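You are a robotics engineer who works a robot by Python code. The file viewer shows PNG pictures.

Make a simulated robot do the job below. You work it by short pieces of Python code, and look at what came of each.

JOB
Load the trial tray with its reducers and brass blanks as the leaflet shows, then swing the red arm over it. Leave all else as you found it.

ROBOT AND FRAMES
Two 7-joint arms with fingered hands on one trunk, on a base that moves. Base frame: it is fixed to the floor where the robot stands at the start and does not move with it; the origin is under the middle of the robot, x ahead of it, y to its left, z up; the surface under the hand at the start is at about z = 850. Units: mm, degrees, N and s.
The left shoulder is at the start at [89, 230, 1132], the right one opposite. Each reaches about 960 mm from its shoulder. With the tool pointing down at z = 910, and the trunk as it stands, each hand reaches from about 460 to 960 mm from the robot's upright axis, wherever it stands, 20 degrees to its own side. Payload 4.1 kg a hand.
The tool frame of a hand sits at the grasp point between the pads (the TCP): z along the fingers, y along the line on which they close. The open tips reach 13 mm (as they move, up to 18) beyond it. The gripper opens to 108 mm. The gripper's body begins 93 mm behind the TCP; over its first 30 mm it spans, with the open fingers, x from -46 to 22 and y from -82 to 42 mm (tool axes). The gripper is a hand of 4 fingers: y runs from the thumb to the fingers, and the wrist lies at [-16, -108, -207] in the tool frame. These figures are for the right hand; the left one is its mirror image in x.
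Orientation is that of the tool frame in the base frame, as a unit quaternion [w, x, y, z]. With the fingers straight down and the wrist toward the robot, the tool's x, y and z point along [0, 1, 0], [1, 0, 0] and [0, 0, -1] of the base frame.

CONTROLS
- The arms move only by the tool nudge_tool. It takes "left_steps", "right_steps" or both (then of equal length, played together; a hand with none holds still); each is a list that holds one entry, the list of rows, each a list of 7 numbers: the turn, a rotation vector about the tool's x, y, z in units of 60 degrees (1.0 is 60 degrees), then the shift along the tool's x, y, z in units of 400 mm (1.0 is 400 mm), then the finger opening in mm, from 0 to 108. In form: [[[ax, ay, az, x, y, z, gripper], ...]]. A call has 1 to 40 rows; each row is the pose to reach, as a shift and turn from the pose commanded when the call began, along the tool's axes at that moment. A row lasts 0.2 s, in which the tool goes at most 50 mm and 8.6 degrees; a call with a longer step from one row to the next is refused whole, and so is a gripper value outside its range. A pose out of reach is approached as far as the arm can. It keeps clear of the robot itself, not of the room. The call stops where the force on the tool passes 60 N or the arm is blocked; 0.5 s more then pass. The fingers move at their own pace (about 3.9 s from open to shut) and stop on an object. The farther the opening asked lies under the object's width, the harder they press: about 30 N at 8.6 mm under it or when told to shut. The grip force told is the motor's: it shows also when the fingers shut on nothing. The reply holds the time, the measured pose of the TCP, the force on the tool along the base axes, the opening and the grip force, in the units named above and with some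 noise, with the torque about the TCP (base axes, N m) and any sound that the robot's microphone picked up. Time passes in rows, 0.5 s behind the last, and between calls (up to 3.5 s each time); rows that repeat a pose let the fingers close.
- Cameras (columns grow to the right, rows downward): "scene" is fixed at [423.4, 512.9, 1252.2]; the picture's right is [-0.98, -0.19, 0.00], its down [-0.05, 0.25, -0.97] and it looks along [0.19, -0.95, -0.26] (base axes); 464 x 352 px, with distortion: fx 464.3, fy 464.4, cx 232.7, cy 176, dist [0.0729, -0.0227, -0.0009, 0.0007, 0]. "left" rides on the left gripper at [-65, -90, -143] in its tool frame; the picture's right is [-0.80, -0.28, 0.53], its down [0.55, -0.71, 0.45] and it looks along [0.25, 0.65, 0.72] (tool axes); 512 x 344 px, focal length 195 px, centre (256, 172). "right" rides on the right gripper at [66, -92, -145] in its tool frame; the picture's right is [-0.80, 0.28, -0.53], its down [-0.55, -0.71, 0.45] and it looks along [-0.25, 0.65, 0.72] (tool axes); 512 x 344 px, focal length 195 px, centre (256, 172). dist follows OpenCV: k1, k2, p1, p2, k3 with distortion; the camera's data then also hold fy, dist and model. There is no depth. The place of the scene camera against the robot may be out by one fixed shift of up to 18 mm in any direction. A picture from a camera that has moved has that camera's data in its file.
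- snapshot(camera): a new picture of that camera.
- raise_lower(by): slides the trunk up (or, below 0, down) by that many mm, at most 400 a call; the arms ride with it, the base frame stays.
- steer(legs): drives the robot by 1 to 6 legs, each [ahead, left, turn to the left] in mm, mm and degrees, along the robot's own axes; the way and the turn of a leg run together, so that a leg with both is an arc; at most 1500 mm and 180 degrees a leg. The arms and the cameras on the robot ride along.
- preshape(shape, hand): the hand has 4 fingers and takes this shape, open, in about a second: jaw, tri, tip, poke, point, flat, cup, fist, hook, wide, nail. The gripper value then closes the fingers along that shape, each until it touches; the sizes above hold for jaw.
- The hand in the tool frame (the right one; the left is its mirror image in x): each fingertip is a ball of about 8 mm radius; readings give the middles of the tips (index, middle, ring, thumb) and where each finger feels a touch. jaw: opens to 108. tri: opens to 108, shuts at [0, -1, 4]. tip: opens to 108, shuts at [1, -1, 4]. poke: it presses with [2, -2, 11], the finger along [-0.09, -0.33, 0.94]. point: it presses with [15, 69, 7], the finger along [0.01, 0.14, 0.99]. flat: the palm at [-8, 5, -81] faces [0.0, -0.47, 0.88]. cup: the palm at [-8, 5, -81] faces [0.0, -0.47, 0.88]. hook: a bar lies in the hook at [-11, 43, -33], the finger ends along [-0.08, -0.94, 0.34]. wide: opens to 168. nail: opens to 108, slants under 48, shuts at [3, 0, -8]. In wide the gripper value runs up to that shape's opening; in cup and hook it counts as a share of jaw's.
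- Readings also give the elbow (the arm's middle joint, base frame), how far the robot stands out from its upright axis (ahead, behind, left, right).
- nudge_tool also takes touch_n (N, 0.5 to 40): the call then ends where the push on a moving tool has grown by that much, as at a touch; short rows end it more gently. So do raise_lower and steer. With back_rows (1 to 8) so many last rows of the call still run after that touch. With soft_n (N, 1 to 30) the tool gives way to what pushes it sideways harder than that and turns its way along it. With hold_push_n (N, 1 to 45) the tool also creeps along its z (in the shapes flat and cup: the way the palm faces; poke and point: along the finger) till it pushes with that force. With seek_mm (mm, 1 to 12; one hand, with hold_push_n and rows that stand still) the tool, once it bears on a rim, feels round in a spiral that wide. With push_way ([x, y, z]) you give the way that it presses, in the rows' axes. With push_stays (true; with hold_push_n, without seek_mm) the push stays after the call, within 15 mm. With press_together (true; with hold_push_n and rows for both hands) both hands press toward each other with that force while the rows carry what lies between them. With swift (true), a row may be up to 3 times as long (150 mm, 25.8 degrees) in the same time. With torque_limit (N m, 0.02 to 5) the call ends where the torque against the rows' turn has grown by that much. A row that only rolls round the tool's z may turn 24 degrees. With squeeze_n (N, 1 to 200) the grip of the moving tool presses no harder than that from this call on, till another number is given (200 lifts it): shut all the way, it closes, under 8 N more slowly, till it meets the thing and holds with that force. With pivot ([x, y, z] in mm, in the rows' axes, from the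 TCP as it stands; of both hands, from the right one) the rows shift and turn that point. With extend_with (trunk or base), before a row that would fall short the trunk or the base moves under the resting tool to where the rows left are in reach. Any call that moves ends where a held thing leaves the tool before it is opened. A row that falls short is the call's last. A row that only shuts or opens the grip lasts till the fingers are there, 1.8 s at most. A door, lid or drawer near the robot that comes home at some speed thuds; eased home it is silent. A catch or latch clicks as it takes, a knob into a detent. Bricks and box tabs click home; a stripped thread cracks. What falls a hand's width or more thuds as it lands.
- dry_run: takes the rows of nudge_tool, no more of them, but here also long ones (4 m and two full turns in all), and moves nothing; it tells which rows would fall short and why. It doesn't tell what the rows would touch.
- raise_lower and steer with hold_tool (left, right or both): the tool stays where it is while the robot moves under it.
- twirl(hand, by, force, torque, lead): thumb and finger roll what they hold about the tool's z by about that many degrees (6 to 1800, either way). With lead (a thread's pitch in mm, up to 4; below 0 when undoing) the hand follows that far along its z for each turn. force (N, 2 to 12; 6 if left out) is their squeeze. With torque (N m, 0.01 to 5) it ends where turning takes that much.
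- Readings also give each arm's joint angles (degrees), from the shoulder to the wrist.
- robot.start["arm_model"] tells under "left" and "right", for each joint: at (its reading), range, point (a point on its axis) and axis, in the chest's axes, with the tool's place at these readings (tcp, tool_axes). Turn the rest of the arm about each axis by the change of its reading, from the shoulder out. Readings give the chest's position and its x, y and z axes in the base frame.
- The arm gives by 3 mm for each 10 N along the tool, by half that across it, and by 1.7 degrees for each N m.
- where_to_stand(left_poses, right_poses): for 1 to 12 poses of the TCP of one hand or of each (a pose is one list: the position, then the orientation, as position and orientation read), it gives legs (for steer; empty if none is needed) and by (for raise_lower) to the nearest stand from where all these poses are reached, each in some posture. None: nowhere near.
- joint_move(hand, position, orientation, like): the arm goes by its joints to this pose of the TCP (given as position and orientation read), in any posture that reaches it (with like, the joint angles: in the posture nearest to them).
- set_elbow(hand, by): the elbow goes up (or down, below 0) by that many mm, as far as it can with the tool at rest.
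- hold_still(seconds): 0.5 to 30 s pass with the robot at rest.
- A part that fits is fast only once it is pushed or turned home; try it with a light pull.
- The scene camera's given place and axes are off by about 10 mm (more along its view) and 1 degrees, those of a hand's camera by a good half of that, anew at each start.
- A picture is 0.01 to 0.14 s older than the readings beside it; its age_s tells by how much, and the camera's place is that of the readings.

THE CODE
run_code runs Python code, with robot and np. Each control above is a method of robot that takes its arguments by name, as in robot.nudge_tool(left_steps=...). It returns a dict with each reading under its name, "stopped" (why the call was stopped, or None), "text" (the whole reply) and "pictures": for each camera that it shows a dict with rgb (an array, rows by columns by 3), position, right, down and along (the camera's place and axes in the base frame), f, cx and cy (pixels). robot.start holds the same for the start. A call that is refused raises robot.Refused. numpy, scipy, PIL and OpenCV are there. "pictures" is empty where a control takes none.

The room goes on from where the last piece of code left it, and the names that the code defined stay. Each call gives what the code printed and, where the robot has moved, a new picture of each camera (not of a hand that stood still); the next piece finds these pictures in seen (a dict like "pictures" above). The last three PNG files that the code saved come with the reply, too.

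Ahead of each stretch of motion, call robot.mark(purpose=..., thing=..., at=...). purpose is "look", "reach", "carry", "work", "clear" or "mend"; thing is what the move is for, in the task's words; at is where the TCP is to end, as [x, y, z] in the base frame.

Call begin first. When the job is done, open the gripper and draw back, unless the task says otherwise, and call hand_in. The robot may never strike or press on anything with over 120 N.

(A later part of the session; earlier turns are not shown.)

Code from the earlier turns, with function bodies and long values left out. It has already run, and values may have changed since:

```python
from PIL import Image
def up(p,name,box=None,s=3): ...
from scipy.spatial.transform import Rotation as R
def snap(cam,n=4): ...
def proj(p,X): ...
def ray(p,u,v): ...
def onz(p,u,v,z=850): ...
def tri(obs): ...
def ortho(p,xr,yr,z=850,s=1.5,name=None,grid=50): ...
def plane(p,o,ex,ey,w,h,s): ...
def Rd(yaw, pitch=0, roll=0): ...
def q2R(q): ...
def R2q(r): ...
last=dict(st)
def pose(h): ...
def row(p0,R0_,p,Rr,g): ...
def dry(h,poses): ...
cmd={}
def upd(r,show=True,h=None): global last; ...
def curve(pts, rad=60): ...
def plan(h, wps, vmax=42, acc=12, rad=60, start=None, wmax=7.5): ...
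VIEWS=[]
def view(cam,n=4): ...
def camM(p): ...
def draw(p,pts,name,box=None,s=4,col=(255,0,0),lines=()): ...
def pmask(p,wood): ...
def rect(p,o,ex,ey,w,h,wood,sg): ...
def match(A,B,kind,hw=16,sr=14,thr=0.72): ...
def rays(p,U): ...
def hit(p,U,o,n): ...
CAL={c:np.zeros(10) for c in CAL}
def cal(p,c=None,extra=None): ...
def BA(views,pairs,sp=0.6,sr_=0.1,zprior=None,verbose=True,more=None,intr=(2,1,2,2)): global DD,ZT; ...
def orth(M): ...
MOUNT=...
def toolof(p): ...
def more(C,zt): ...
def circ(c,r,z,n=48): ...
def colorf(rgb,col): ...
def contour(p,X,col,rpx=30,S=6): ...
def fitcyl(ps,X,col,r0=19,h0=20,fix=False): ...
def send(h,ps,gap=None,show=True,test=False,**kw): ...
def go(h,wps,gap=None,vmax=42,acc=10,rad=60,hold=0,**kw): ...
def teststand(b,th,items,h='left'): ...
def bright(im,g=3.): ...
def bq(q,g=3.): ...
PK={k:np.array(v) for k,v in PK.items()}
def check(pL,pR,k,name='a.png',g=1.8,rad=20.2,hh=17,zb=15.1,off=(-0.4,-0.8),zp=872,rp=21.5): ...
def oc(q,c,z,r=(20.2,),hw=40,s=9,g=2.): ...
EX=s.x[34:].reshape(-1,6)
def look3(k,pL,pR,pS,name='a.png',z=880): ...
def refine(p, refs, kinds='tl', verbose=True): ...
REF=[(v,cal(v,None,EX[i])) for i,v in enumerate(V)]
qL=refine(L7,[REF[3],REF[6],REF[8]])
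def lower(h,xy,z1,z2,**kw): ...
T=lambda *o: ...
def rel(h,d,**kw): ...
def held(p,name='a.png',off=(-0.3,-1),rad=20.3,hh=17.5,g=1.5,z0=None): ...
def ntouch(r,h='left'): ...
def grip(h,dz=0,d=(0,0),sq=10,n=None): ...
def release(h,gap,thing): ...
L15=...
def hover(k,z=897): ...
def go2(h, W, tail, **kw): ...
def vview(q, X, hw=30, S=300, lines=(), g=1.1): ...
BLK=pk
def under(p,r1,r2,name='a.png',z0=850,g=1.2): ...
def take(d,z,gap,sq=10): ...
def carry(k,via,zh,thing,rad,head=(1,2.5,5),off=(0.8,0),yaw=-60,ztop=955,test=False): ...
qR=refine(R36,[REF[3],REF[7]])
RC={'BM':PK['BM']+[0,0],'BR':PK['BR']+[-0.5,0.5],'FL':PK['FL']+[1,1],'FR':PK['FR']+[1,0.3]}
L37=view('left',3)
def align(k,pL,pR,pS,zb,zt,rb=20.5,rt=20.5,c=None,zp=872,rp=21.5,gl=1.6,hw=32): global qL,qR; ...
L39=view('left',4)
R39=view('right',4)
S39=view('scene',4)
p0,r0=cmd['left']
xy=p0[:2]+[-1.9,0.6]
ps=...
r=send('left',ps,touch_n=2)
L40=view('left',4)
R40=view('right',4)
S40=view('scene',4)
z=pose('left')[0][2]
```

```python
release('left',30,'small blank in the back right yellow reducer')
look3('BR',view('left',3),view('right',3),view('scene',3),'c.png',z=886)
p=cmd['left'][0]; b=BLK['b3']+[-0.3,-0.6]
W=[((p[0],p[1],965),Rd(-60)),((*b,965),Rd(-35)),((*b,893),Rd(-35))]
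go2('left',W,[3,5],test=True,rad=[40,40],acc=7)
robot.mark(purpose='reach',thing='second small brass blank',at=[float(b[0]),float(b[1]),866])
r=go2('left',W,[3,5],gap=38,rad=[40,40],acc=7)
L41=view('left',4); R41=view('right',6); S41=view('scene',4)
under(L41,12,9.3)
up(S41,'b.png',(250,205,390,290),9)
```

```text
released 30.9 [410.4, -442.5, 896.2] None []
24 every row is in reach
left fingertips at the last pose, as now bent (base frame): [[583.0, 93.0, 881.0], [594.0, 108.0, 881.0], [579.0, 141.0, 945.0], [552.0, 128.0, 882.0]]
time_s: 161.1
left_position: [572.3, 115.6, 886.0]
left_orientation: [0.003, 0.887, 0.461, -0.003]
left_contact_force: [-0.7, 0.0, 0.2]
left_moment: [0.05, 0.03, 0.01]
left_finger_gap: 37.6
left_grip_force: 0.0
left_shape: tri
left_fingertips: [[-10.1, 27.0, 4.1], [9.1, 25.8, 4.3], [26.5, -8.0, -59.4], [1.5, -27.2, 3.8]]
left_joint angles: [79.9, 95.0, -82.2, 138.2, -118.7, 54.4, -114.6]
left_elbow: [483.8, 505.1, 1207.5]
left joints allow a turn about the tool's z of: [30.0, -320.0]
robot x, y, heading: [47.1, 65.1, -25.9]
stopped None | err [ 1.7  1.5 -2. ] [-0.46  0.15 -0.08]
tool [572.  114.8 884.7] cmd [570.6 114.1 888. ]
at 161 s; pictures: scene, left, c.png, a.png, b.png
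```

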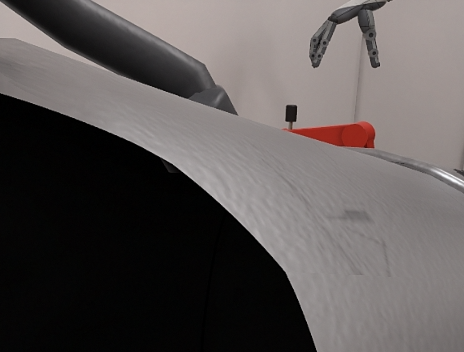

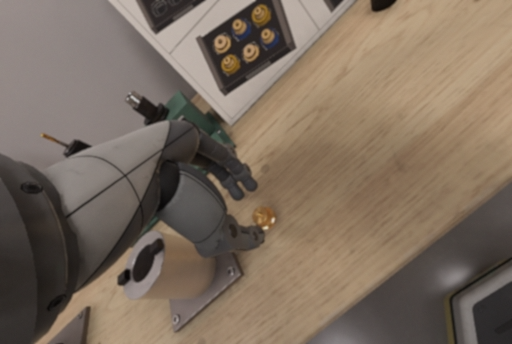

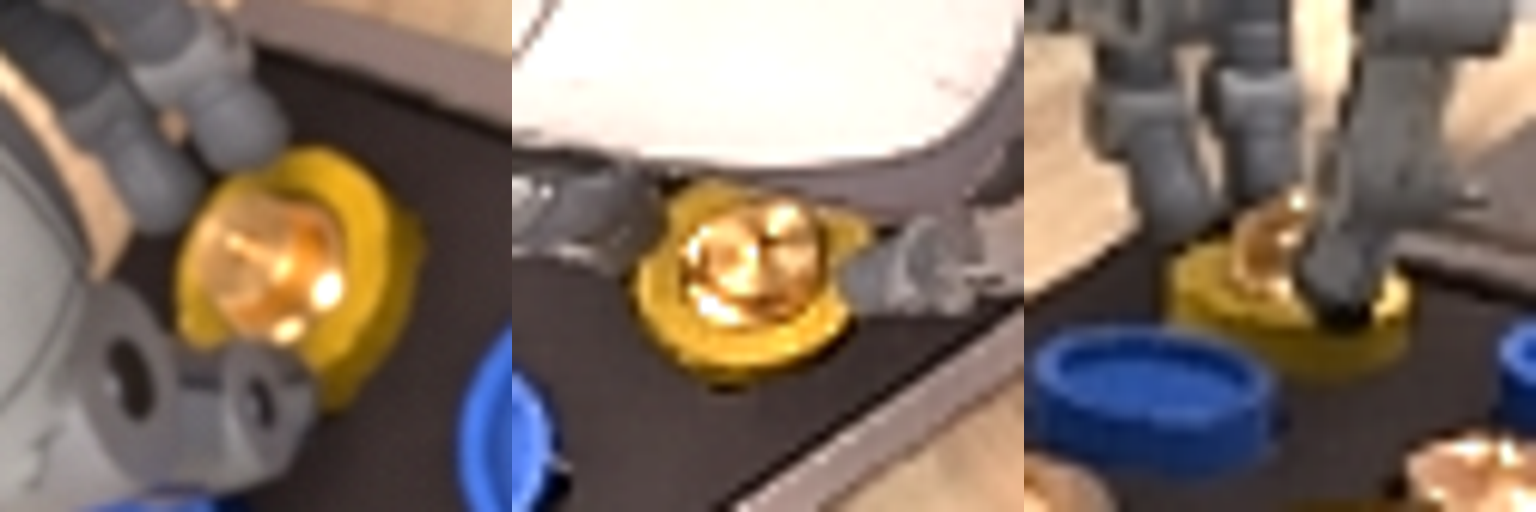

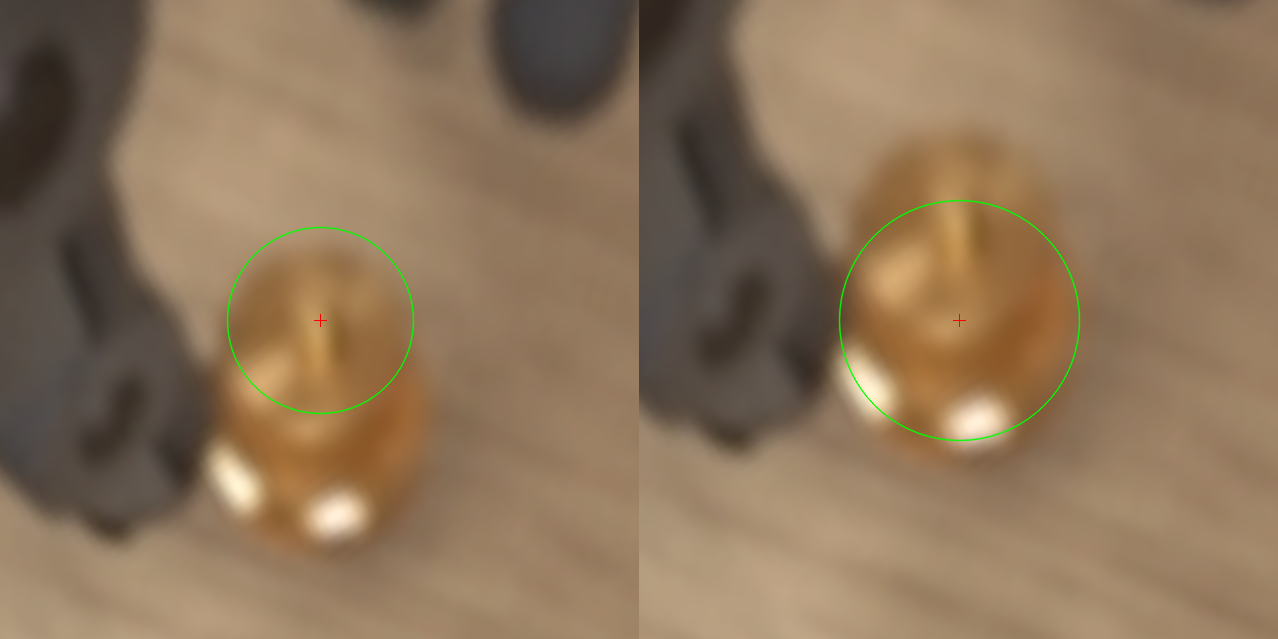

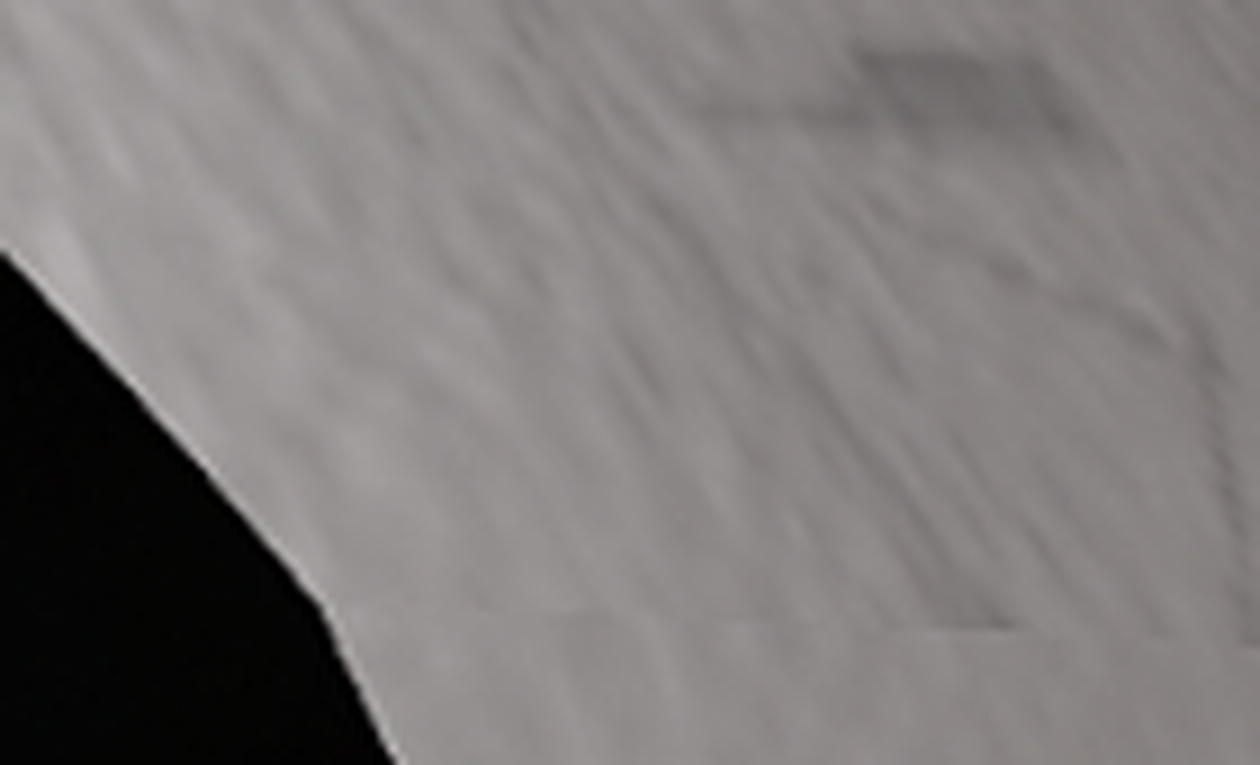

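```python
r=take((-1.8,-0.8),868.2,34,sq=9)
L42=view('left',3)
if ntouch(r)>=3 and last['left_grip_force']>5:
    p=cmd['left'][0]
    r=carry('FL',[((p[0],p[1],960),Rd(-35))],905,'small blank to the front left yellow reducer',[40,30],ztop=955,off=(0.8,2.5))
    L43=view('left',4); R43=view('right',4); S43=view('scene',4)
    z=pose('left')[0][2]; align('FL',L43,R43,S43,z-15.5,z-1,rb=12,rt=9.3,gl=1.3,c=RC['FL'],zp=882,rp=13.5,hw=25.6)
    box=(232,186,280,234)
    Image.fromarray(np.hstack([draw(bq(cal(p),1.5),[],None,box,10) for p in (L40,L42,L43)])).save('b.png')
```

```text
down at [569.3, 112.5, 865.2] [0.5, 0.0, 0.2]
{'position': [569.2, 113.0, 865.0], 'finger_gap': 12.6, 'grip_force': 5.3, 'fingertips': [[-9.0, 8.8, 4.3], [8.4, 14.3, 4.6], [27.1, -7.3, -66.8], [-0.1, -17.1, 3.0]], 'contact_force': [-0.2, -0.2, 0.9]} [[-4.9, 6.2, 6.0], [7.6, 11.5, 10.1], None, [2.5, -11.2, 5.2]]
time_s: 171.7
left_position: [394.4, -314.0, 904.4]
left_orientation: [-0.001, 0.965, 0.261, -0.003]
left_contact_force: [-0.1, -0.1, 0.2]
left_moment: [0.0, 0.0, 0.02]
left_finger_gap: 10.6
left_grip_force: 9.1
left_shape: tri
left_fingertips: [[-9.6, 8.4, 4.3], [9.7, 13.7, 3.6], [26.8, -4.5, -70.4], [0.3, -15.1, 3.2]]
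left_touch: [[-4.3, 4.5, 4.1], [5.5, 10.1, 8.1], -, [1.3, -10.7, 3.2]]
left_joint angles: [99.4, 20.8, -78.4, 101.5, -117.0, 69.7, -105.2]
left_elbow: [557.5, 41.0, 1188.6]
left joints allow a turn about the tool's z of: [40.0, -110.0]
robot x, y, heading: [47.1, 65.0, -25.9]
stopped None | err [ 0.4 -0.1 -0.6] [0.02 0.36 0.27]
refine left 148 [-0.01 -0.04 -0.04  0.31  0.3   0.48]
refine right 251 [-0.    0.02  0.03 -0.42  0.08 -0.48]
tcp by picture [ 393.6 -314.3  903.9] reading [ 394.4 -314.   904.4] cmd [ 394.  -313.9  905. ] target [ 394.2 -315.4]
at 172 s; pictures: scene, left, a.png, b.png
```

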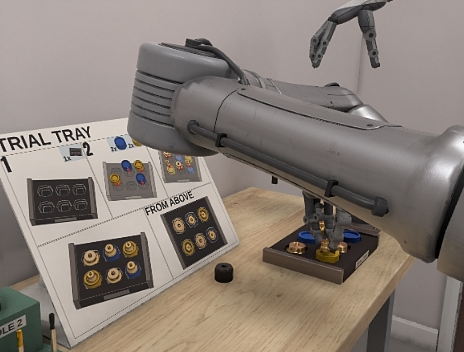

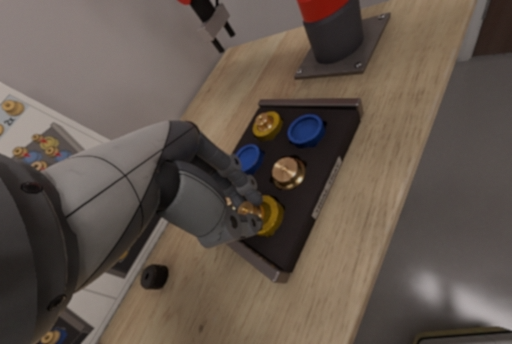

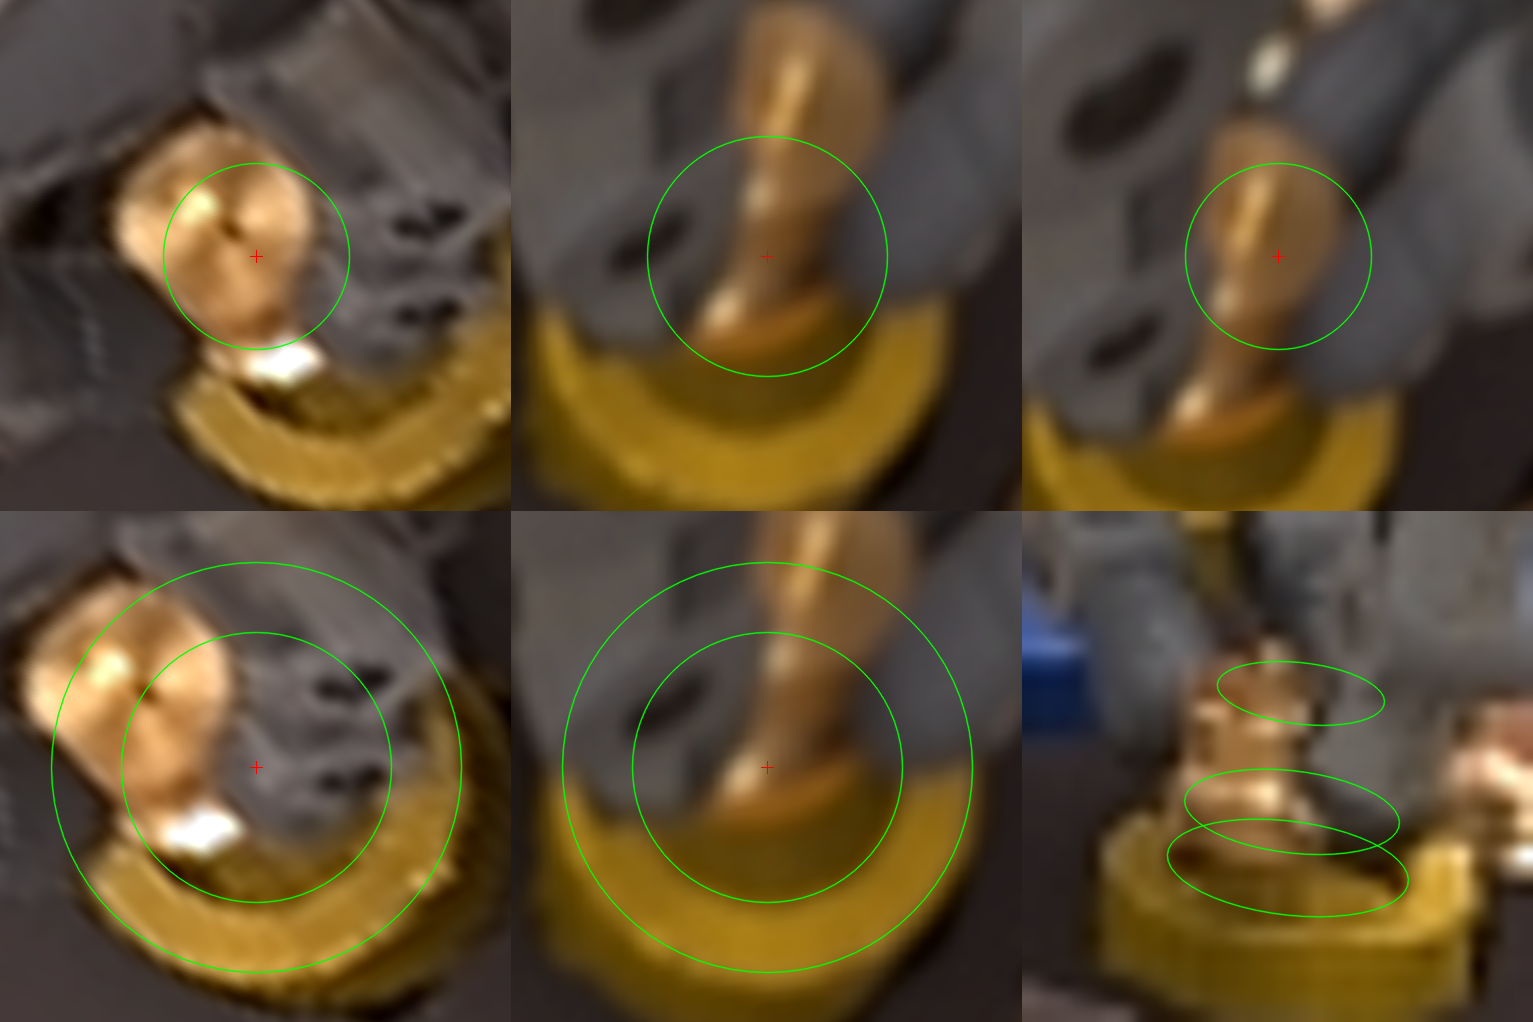

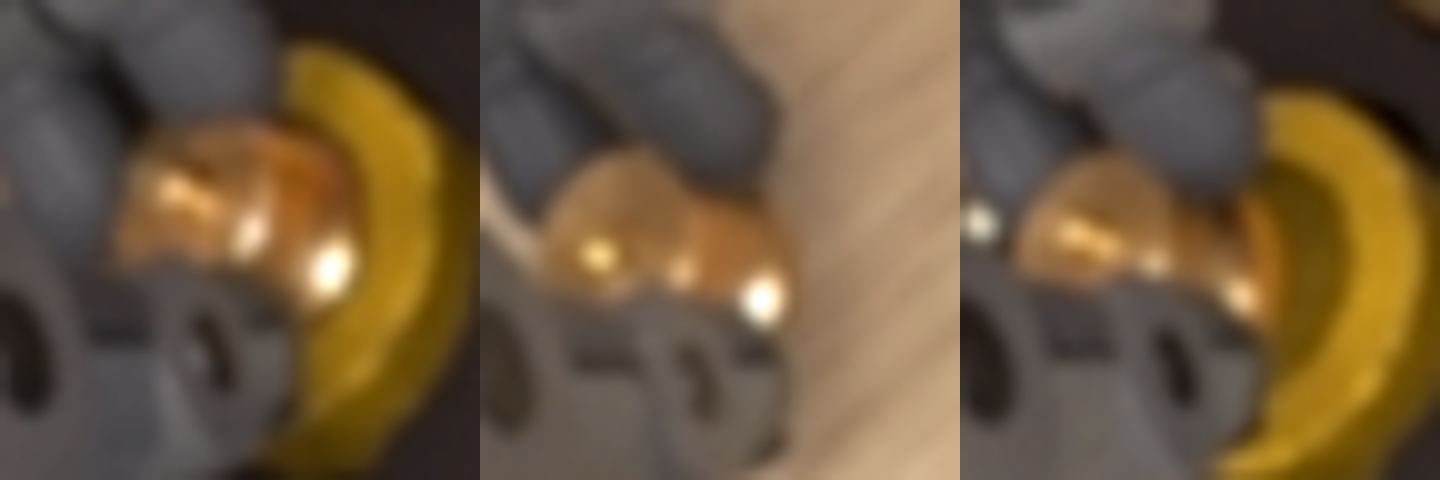

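```python
r=lower('left',cmd['left'][0][:2]+[-3.3,-3.4],900.5,889,fast=0.9,touch=2)
L44=view('left',4); R44=view('right',4); S44=view('scene',4)
z=pose('left')[0][2]; align('FL',L44,R44,S44,z-15.5,z-0.5,rb=12,rt=9.3,gl=1.3,c=RC['FL'],zp=882,rp=13.5,hw=25.6);
```

```text
time_s: 174.6
left_position: [391.1, -319.1, 897.5]
left_orientation: [-0.001, 0.965, 0.261, -0.003]
left_contact_force: [-0.3, -1.1, 0.0]
left_moment: [0.02, -0.04, -0.03]
left_finger_gap: 9.3
left_grip_force: 6.7
left_shape: tri
left_fingertips: [[-9.7, 7.7, 3.8], [8.8, 14.9, 4.2], [26.8, -4.5, -70.4], [0.0, -15.9, 2.9]]
left_touch: [[-5.3, 4.6, 3.8], [5.3, 10.1, 9.1], -, [1.2, -9.8, 5.7]]
left_joint angles: [99.1, 19.8, -78.9, 101.0, -117.8, 69.6, -104.7]
left_elbow: [557.1, 38.8, 1183.1]
left joints allow a turn about the tool's z of: [40.0, -100.0]
robot x, y, heading: [47.1, 65.0, -25.9]
stopped in row 12 (left hand): the force on the tool changed by as much as was asked; the commanded pose now lies on the row's line, as far along as the tool got
stopped stopped in row 12 (left hand): the force on the tool changed by as much as was asked; the commanded pose now lies on the row's line, as far along as the tool got | err [0. 0. 0.] [0. 0. 0.]
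refine left 150 [ 0.02 -0.06 -0.02  0.07  0.95 -1.23]
refine right 252 [-0.    0.02  0.03 -0.29  0.17 -0.53]
tcp by picture [ 390.5 -317.7  896.9] reading [ 391.1 -319.1  897.5] cmd [ 390.7 -317.3  897.5] target [ 394.2 -315.4]
at 175 s; pictures: scene, left, a.png
```

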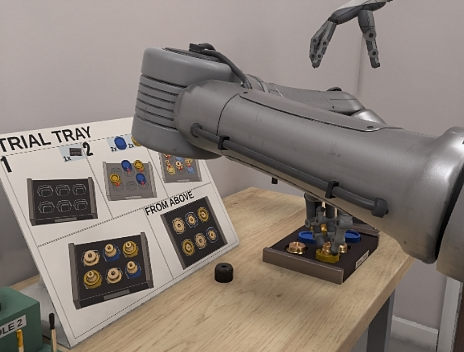

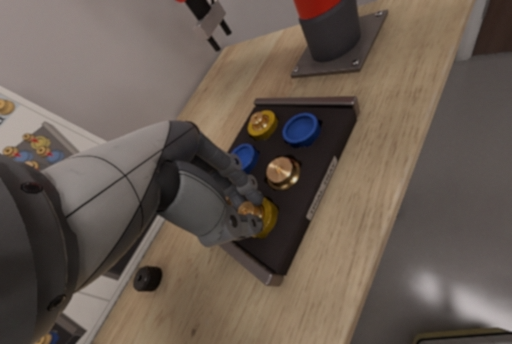

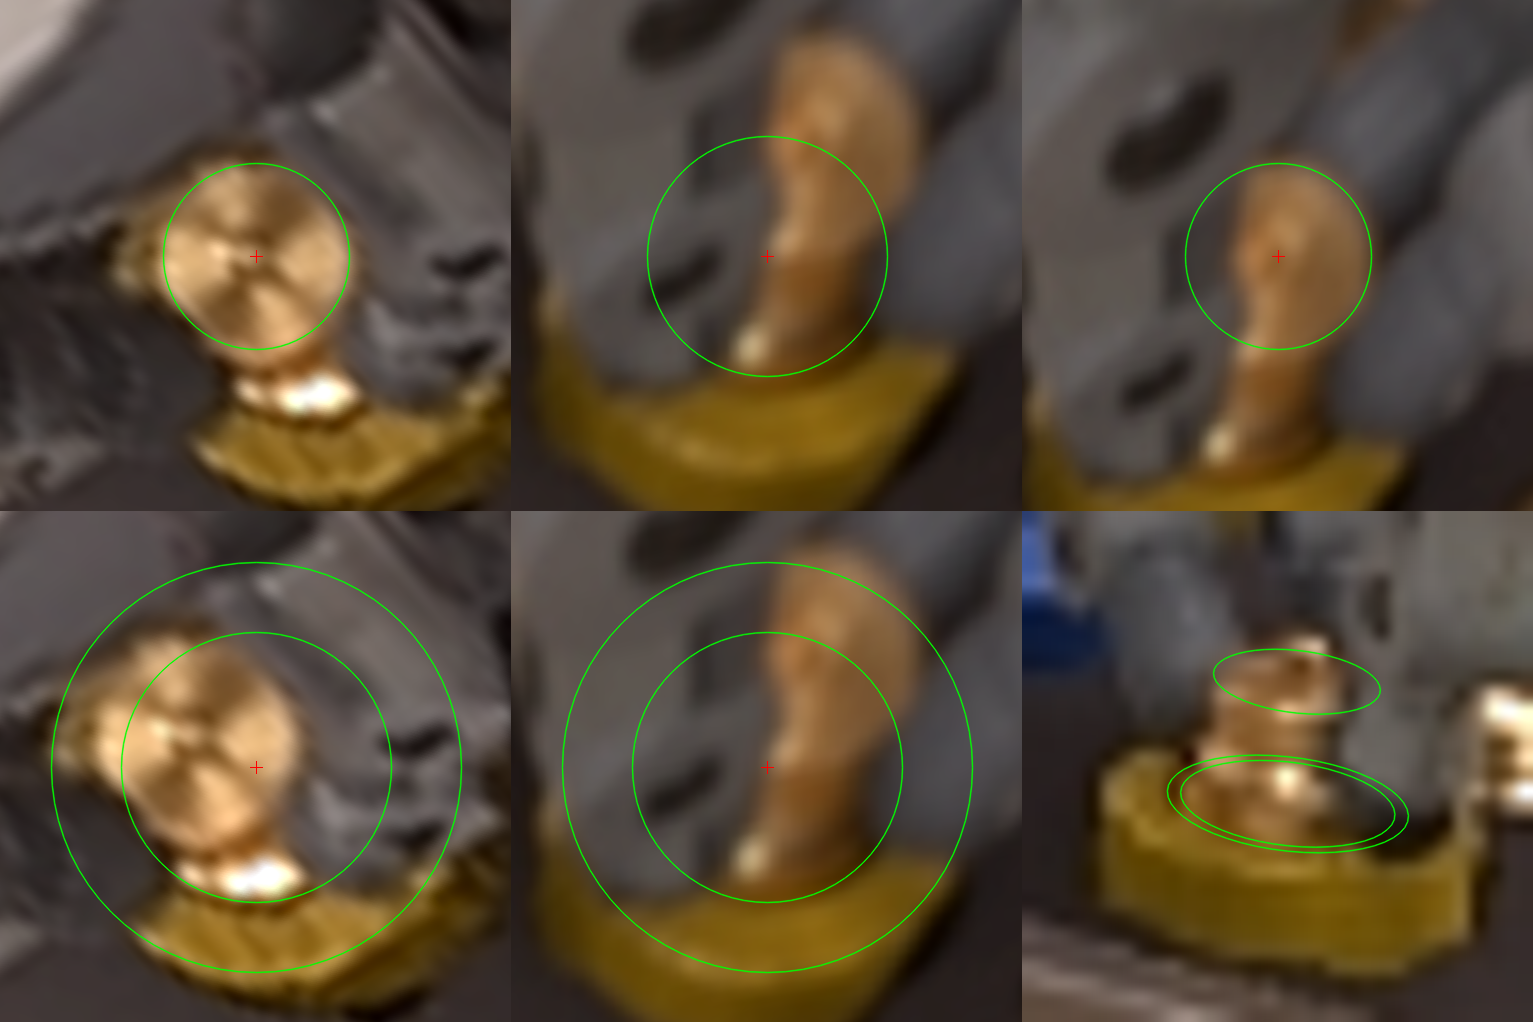

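```python
release('left',30,'small blank in the front left yellow reducer')
L45=view('left',4); R45=view('right',4); S45=view('scene',4)
align('FL',L45,R45,S45,882,893,rb=12,rt=9.3,gl=1.3,c=RC['FL'],zp=882,rp=13.5,hw=25.6);
ortho(cal(L15),(780,1120),(80,460),s=3,name='b.png');
```

```text
released 27.9 [391.2, -319.1, 897.4] None []
refine left 150 [ 0.02 -0.06 -0.01  0.08  1.03 -1.26]
refine right 252 [-0.    0.02  0.03 -0.41  0.14 -0.48]
tcp by picture [ 390.6 -317.7  896.7] reading [ 391.2 -319.1  897.4] cmd [ 390.7 -317.3  897.5] target [ 394.2 -315.4]
at 176 s; pictures: scene, left, a.png, b.png
```

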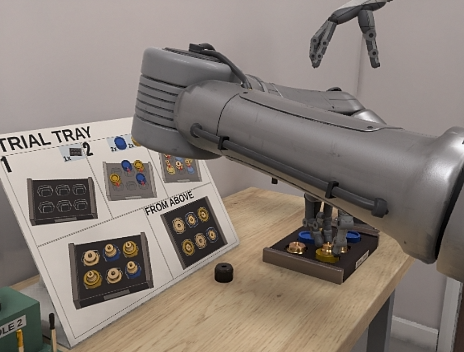

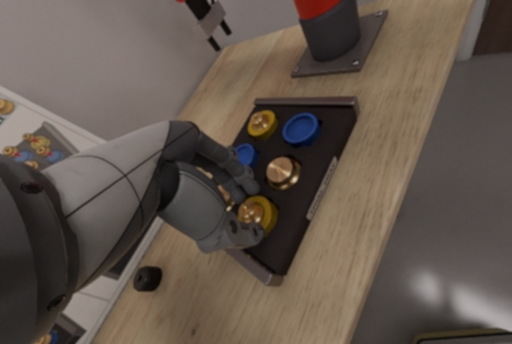

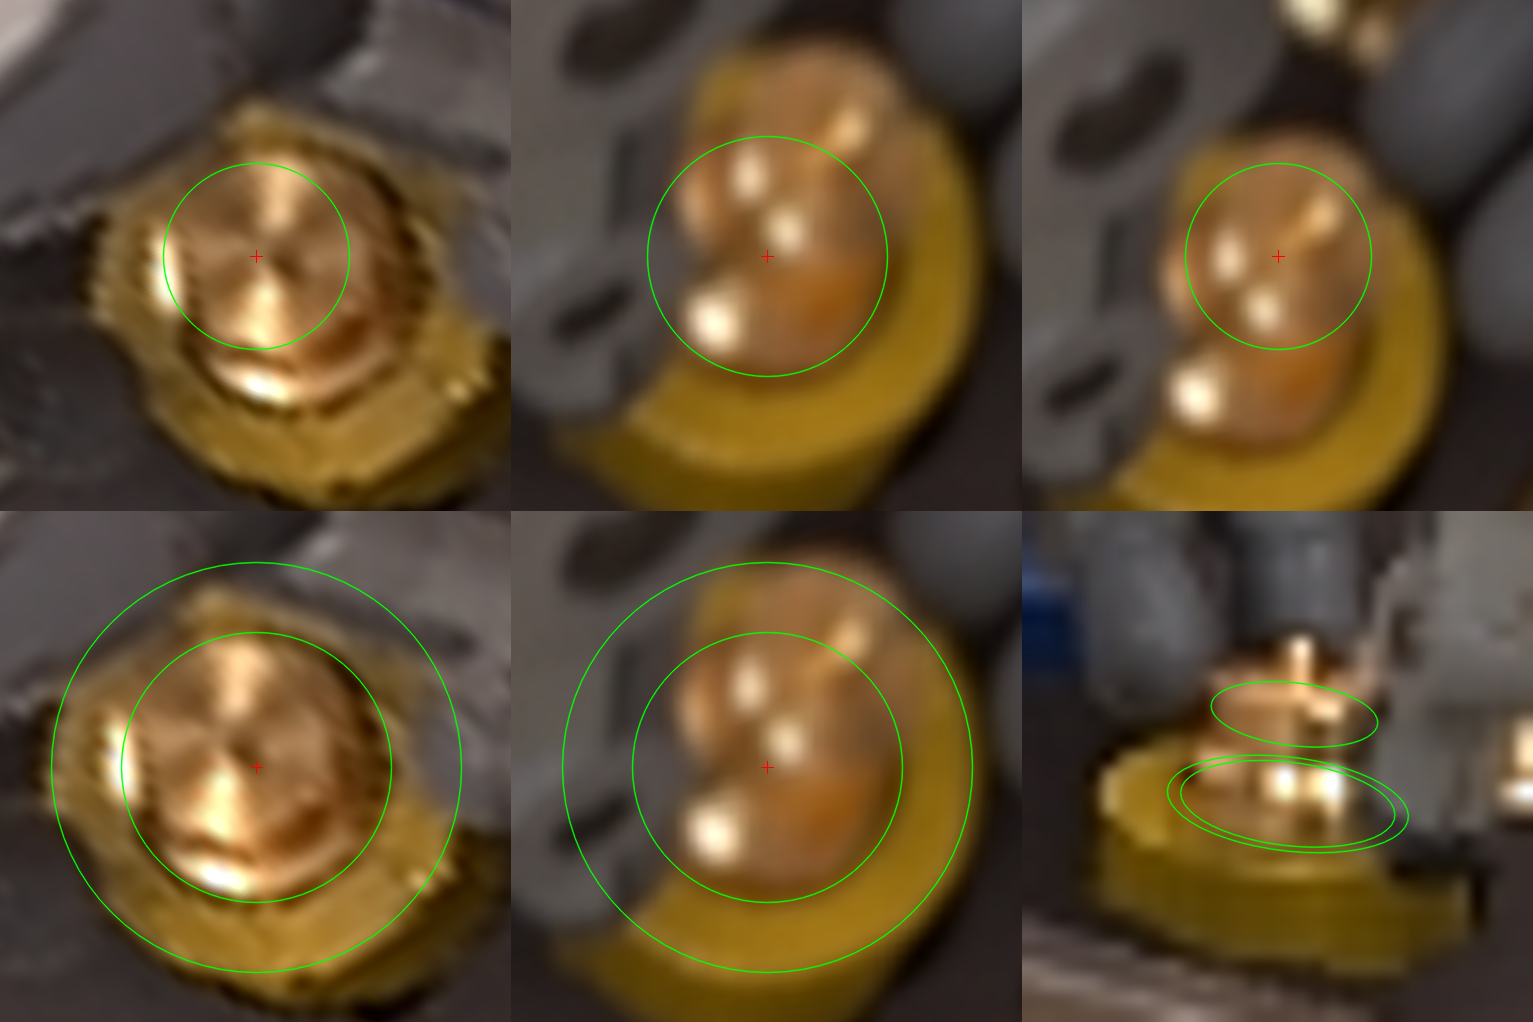

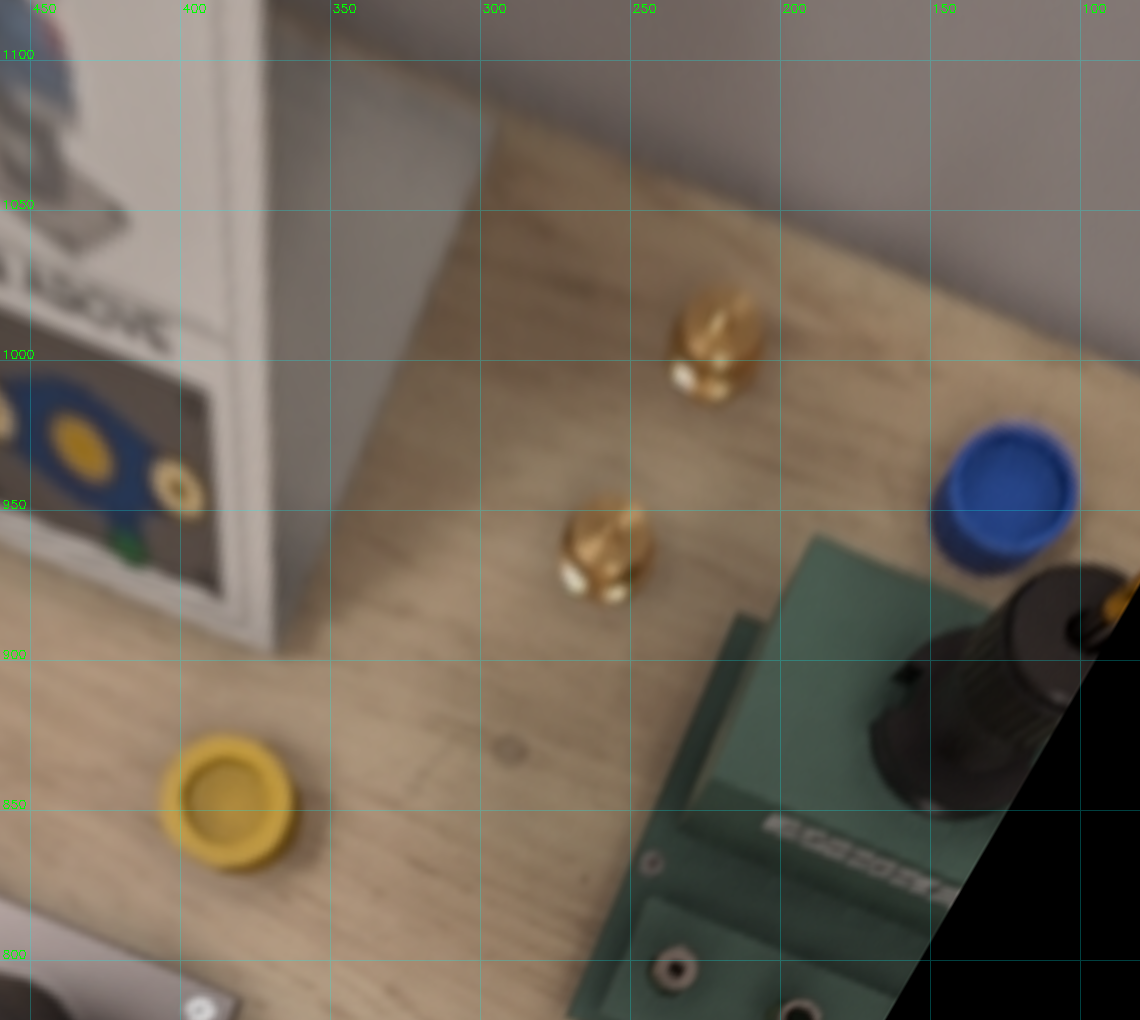

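```python
L46=view('left',8); R46=view('right',8); S46=view('scene',8)
qL=refine(L46,[REF[3],REF[6],REF[8]]); qR=refine(R46,[REF[3],REF[7]]); qS=cal(S46,None,EX[4])
brL=[v for v in VIEWS if v['cam']=='left' and 155<v['t']<160][-1]; brS=[v for v in VIEWS if v['cam']=='scene' and 155<v['t']<160][-1]
a=np.hstack([vview(q,(*RC['FL'],886),hw=26,S=500,g=1.3)[0] for q in (qL,qR,qS)])
b=np.hstack([vview(q,(*RC['BR'],886),hw=26,S=500,g=1.3)[0] for q in (cal(brL),qR,cal(brS,None,EX[4]))])
Image.fromarray(np.vstack([a,b])).save('a.png')
```

```text
refine left 146 [-0.   -0.05 -0.02  0.17  1.15 -1.33]
refine right 251 [-0.    0.02  0.03 -0.4   0.14 -0.45]
at 176 s; pictures: a.png
```

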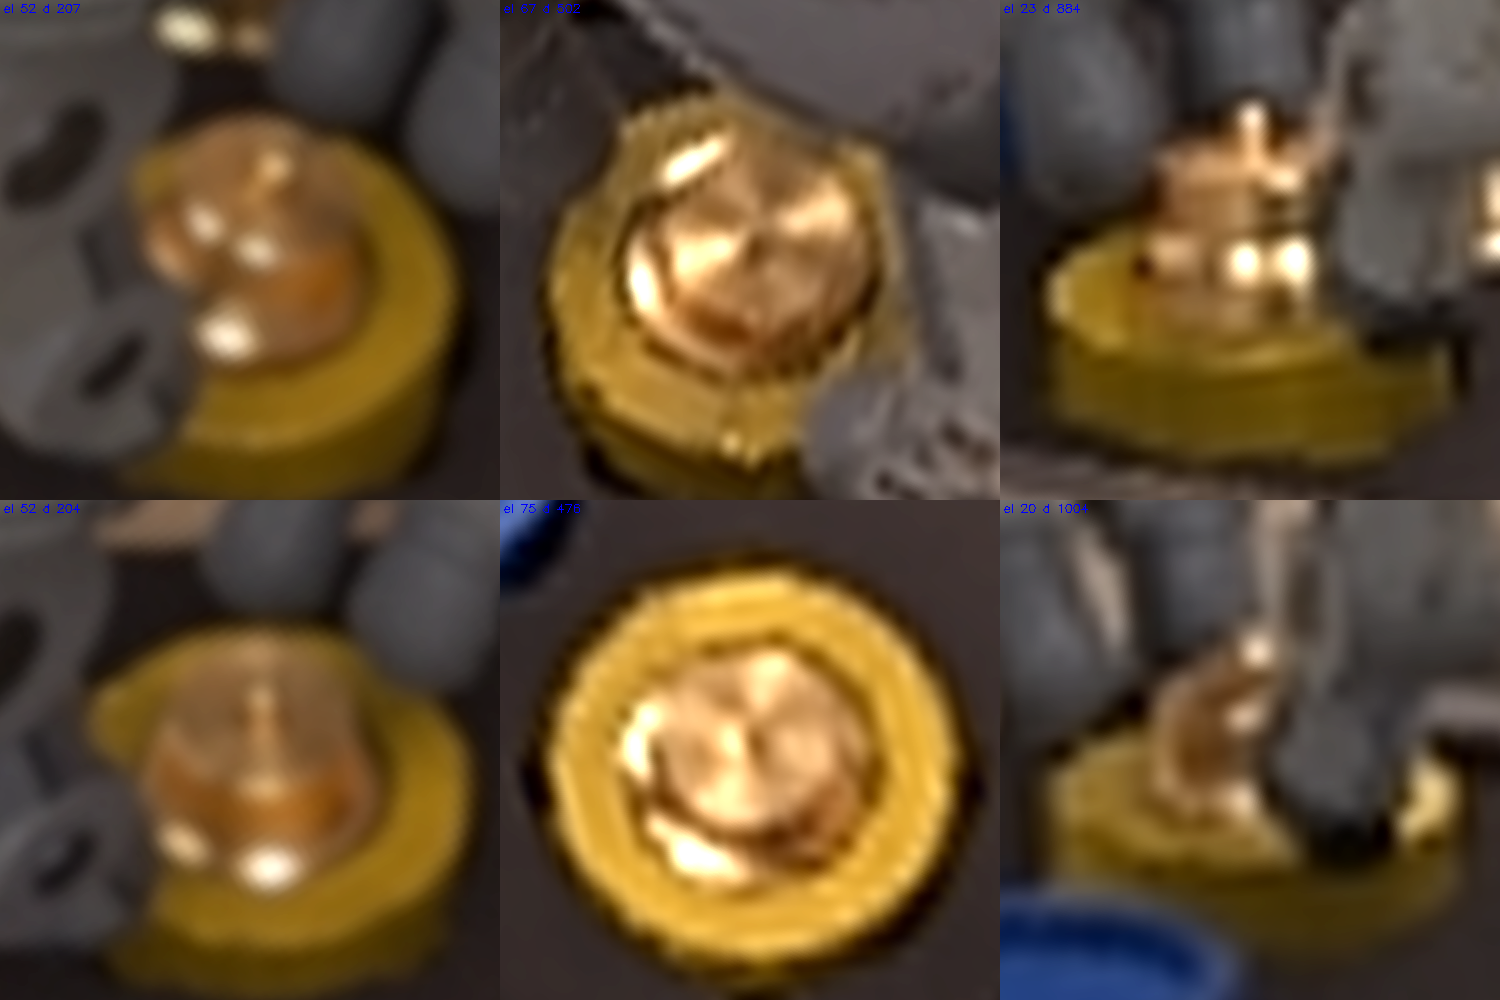

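```python
p0,r0=cmd['left']
ds=[(3,0.4,0.3),(6,0.4,0.3),(8.2,-0.3,0.2),(9.2,-1.3,0),(9.6,-2.1,-0.2),(9.8,-2.7,-0.3),(9.9,-3.1,-0.3)]
robot.mark(purpose='mend',thing='small blank leaning in the front left yellow reducer',at=[float(x) for x in p0+ds[-1]])
r=send('left',[(p0+d,r0) for d in ds],touch_n=2.5)
L47=view('left',6); R47=view('right',6); S47=view('scene',6)
align('FL',L47,R47,S47,882,893,rb=12,rt=9.3,gl=1.3,c=RC['FL'],zp=882,rp=13.5,hw=25.6);
Image.fromarray(np.hstack([vview(q,(*RC['FL'],886),hw=26,S=500,g=1.3)[0] for q in (qL,qR,cal(S47,None,EX[4]))])).save('b.png')
```

```text
time_s: 178.1
left_position: [402.4, -321.2, 894.3]
left_orientation: [-0.001, 0.965, 0.261, -0.003]
left_contact_force: [0.5, 0.3, 0.5]
left_moment: [0.01, -0.01, 0.01]
left_finger_gap: 30.8
left_grip_force: 0.0
left_shape: tri
left_fingertips: [[-9.6, 22.9, 3.8], [9.4, 22.5, 5.1], [26.7, -8.1, -60.0], [0.5, -24.4, 2.7]]
left_joint angles: [98.6, 20.3, -79.2, 99.7, -117.6, 68.5, -106.3]
left_elbow: [560.2, 39.8, 1180.3]
left joints allow a turn about the tool's z of: [40.0, -100.0]
robot x, y, heading: [47.1, 65.0, -25.9]
stopped in row 7 (left hand): the force on the tool changed by as much as was asked; the commanded pose now lies on the row's line, as far along as the tool got
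stopped stopped in row 7 (left hand): the force on the tool changed by as much as was asked; the commanded pose now lies on the row's line, as far along as the tool got | err [0. 0. 0.] [0. 0. 0.]
refine left 155 [ 0.1  -0.04 -0.01 -0.92  0.31 -0.56]
refine right 251 [-0.    0.02  0.03 -0.42  0.15 -0.47]
tcp by picture [ 401.  -320.8  895. ] reading [ 402.4 -321.2  894.3] cmd [ 402.4 -321.2  894.3] target [ 394.2 -315.4]
at 178 s; pictures: scene, left, a.png, b.png
```

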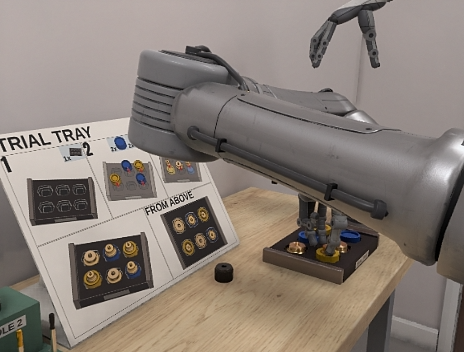

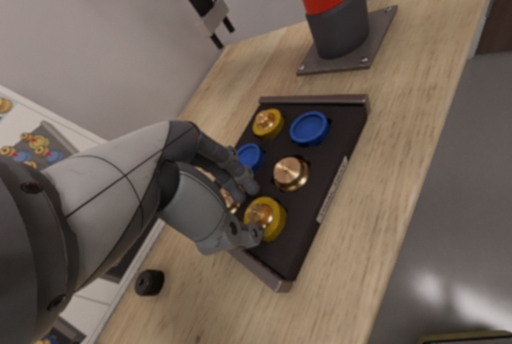

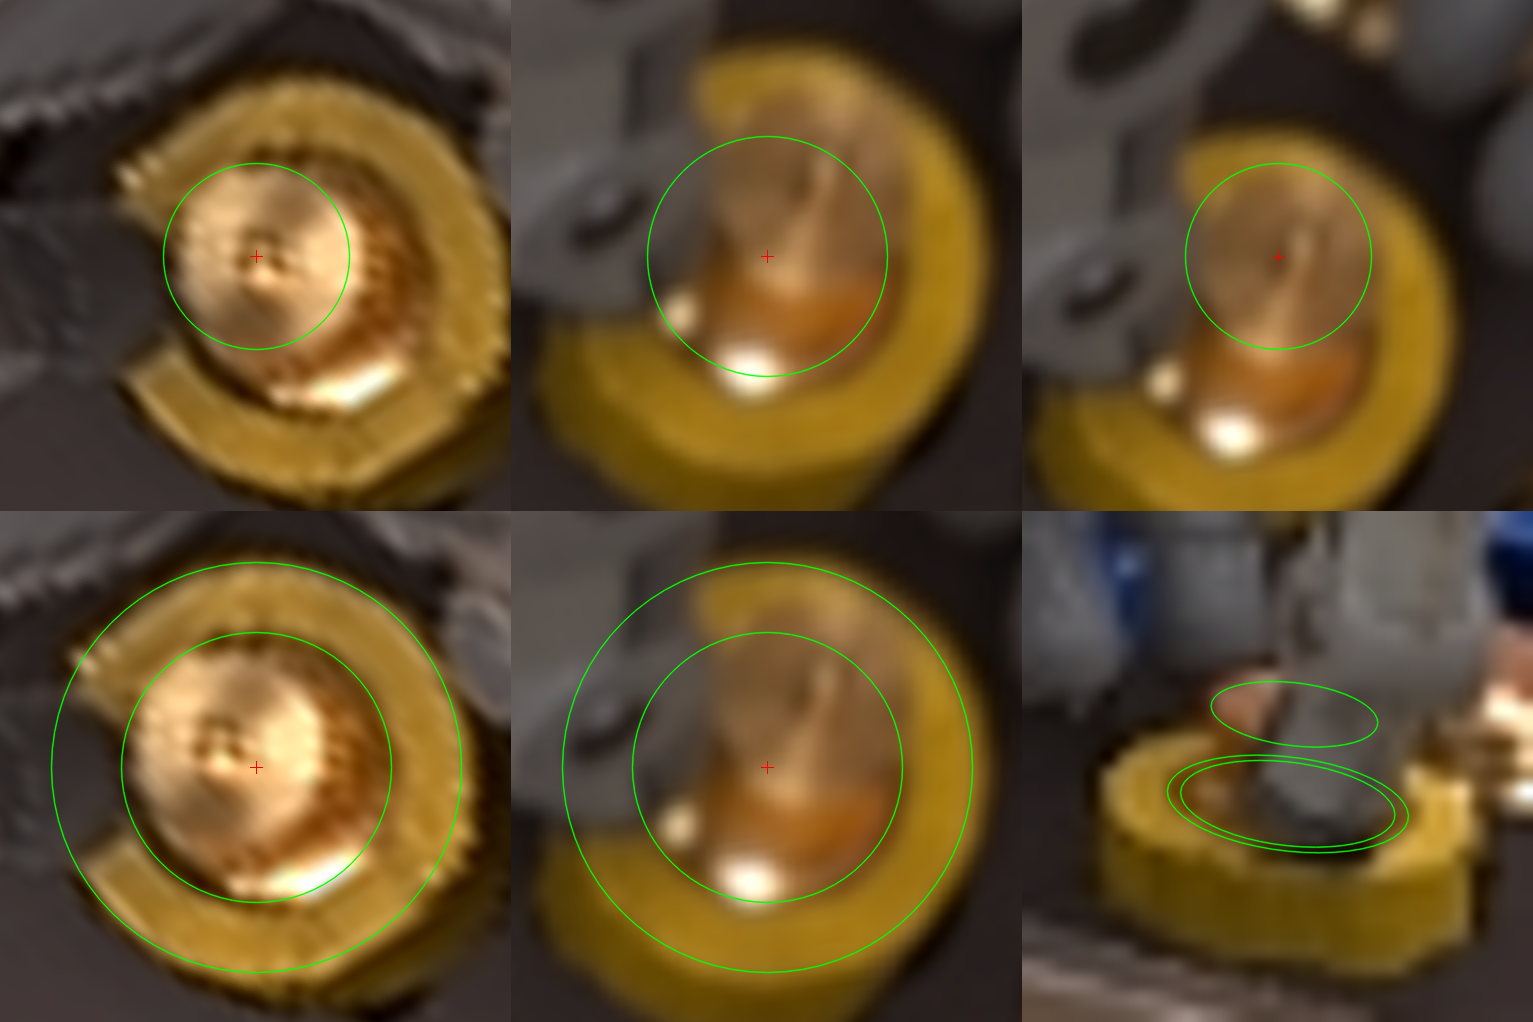

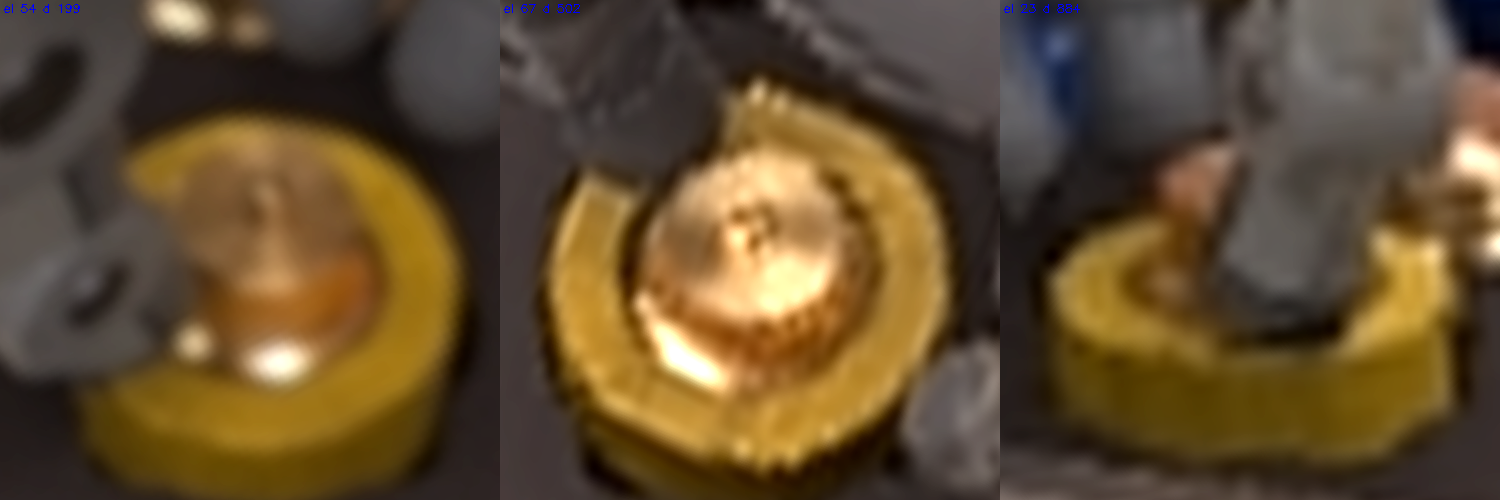

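```python
cmd['left']=(np.array([400.6,-320.4,897.0]),Rd(-60))
t,rr=pose('left')
pts=[cal(L47)['position'],t+rr.apply([16,-108,-207]),t]
draw(qR,pts,'a.png',(0,60,300,344),4)
p=cmd['left'][0]
for nm,yw in (('b5',-22),('b5',-15),('b6',-30),('b6',-22),('b6',-10),('b6',10),('b6',30),('b6',45)):
    b=BLK[nm]
    W=[((p[0],p[1]+4,965),Rd(-60)),((680,200,1060),Rd(-25)),((*b,1060),Rd(yw)),((*b,875),Rd(yw))]
    print(nm,yw,end=' '); go2('left',W,[3,5],test=True,rad=[40,150,40],acc=7)
```

```text
b5 -22 33 left hand would fall short: row 23, 24, 25, 26, 27, 28, 29, 30, 31, 32, 33 (row 23: joint 7 at its end (1 is at the shoulder); short by 13.0 mm and 0.0 degrees; another posture of the arm reaches the last pose; with extend_with the robot looks for a place from which the rows are in reach)
left fingertips at the last pose, as now bent (base frame): [[951.0, 241.0, 861.0], [958.0, 259.0, 860.0], [936.0, 287.0, 925.0], [911.0, 269.0, 862.0]]
b5 -15 33 every row is in reach
left fingertips at the last pose, as now bent (base frame): [[953.0, 244.0, 861.0], [958.0, 262.0, 860.0], [932.0, 287.0, 925.0], [910.0, 266.0, 862.0]]
b6 -30 34 left hand would fall short: row 22, 23, 24, 25, 26, 27, 28, 29, 30, 31, 32, 33, 34 (row 22: joint 7 at its end (1 is at the shoulder); short by 17.0 mm and 0.0 degrees; another posture of the arm reaches the last pose; with extend_with the robot looks for a place from which the rows are in reach)
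left fingertips at the last pose, as now bent (base frame): [[1015.0, 204.0, 861.0], [1024.0, 220.0, 860.0], [1006.0, 251.0, 925.0], [979.0, 237.0, 862.0]]
b6 -22 34 left hand would fall short: row 23, 24, 25, 26, 27, 28, 29, 30, 31, 32, 33, 34 (row 23: joint 7 at its end (1 is at the shoulder); short by 13.0 mm and 1.0 degrees; another posture of the arm reaches the last pose; with extend_with the robot looks for a place from which the rows are in reach)
left fingertips at the last pose, as now bent (base frame): [[1017.0, 206.0, 861.0], [1024.0, 224.0, 860.0], [1003.0, 252.0, 925.0], [978.0, 234.0, 862.0]]
b6 -10 34 left hand would fall short: row 25, 26, 27, 28 (row 25: joint 7 at its end (1 is at the shoulder); short by 7.0 mm and 0.0 degrees; another posture of the arm reaches the last pose; with extend_with the robot looks for a place from which the rows are in reach)
left fingertips at the last pose, as now bent (base frame): [[1021.0, 210.0, 861.0], [1024.0, 229.0, 860.0], [997.0, 252.0, 925.0], [976.0, 229.0, 862.0]]
b6 10 34 every row is in reach
left fingertips at the last pose, as now bent (base frame): [[1024.0, 218.0, 861.0], [1021.0, 237.0, 860.0], [987.0, 249.0, 925.0], [976.0, 221.0, 862.0]]
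b6 30 34 every row is in reach
left fingertips at the last pose, as now bent (base frame): [[1025.0, 227.0, 861.0], [1015.0, 243.0, 860.0], [980.0, 243.0, 925.0], [979.0, 213.0, 862.0]]
b6 45 36 every row is in reach
left fingertips at the last pose, as now bent (base frame): [[1023.0, 233.0, 861.0], [1010.0, 246.0, 860.0], [975.0, 237.0, 925.0], [982.0, 207.0, 862.0]]
at 178 s; pictures: scene, a.png
```

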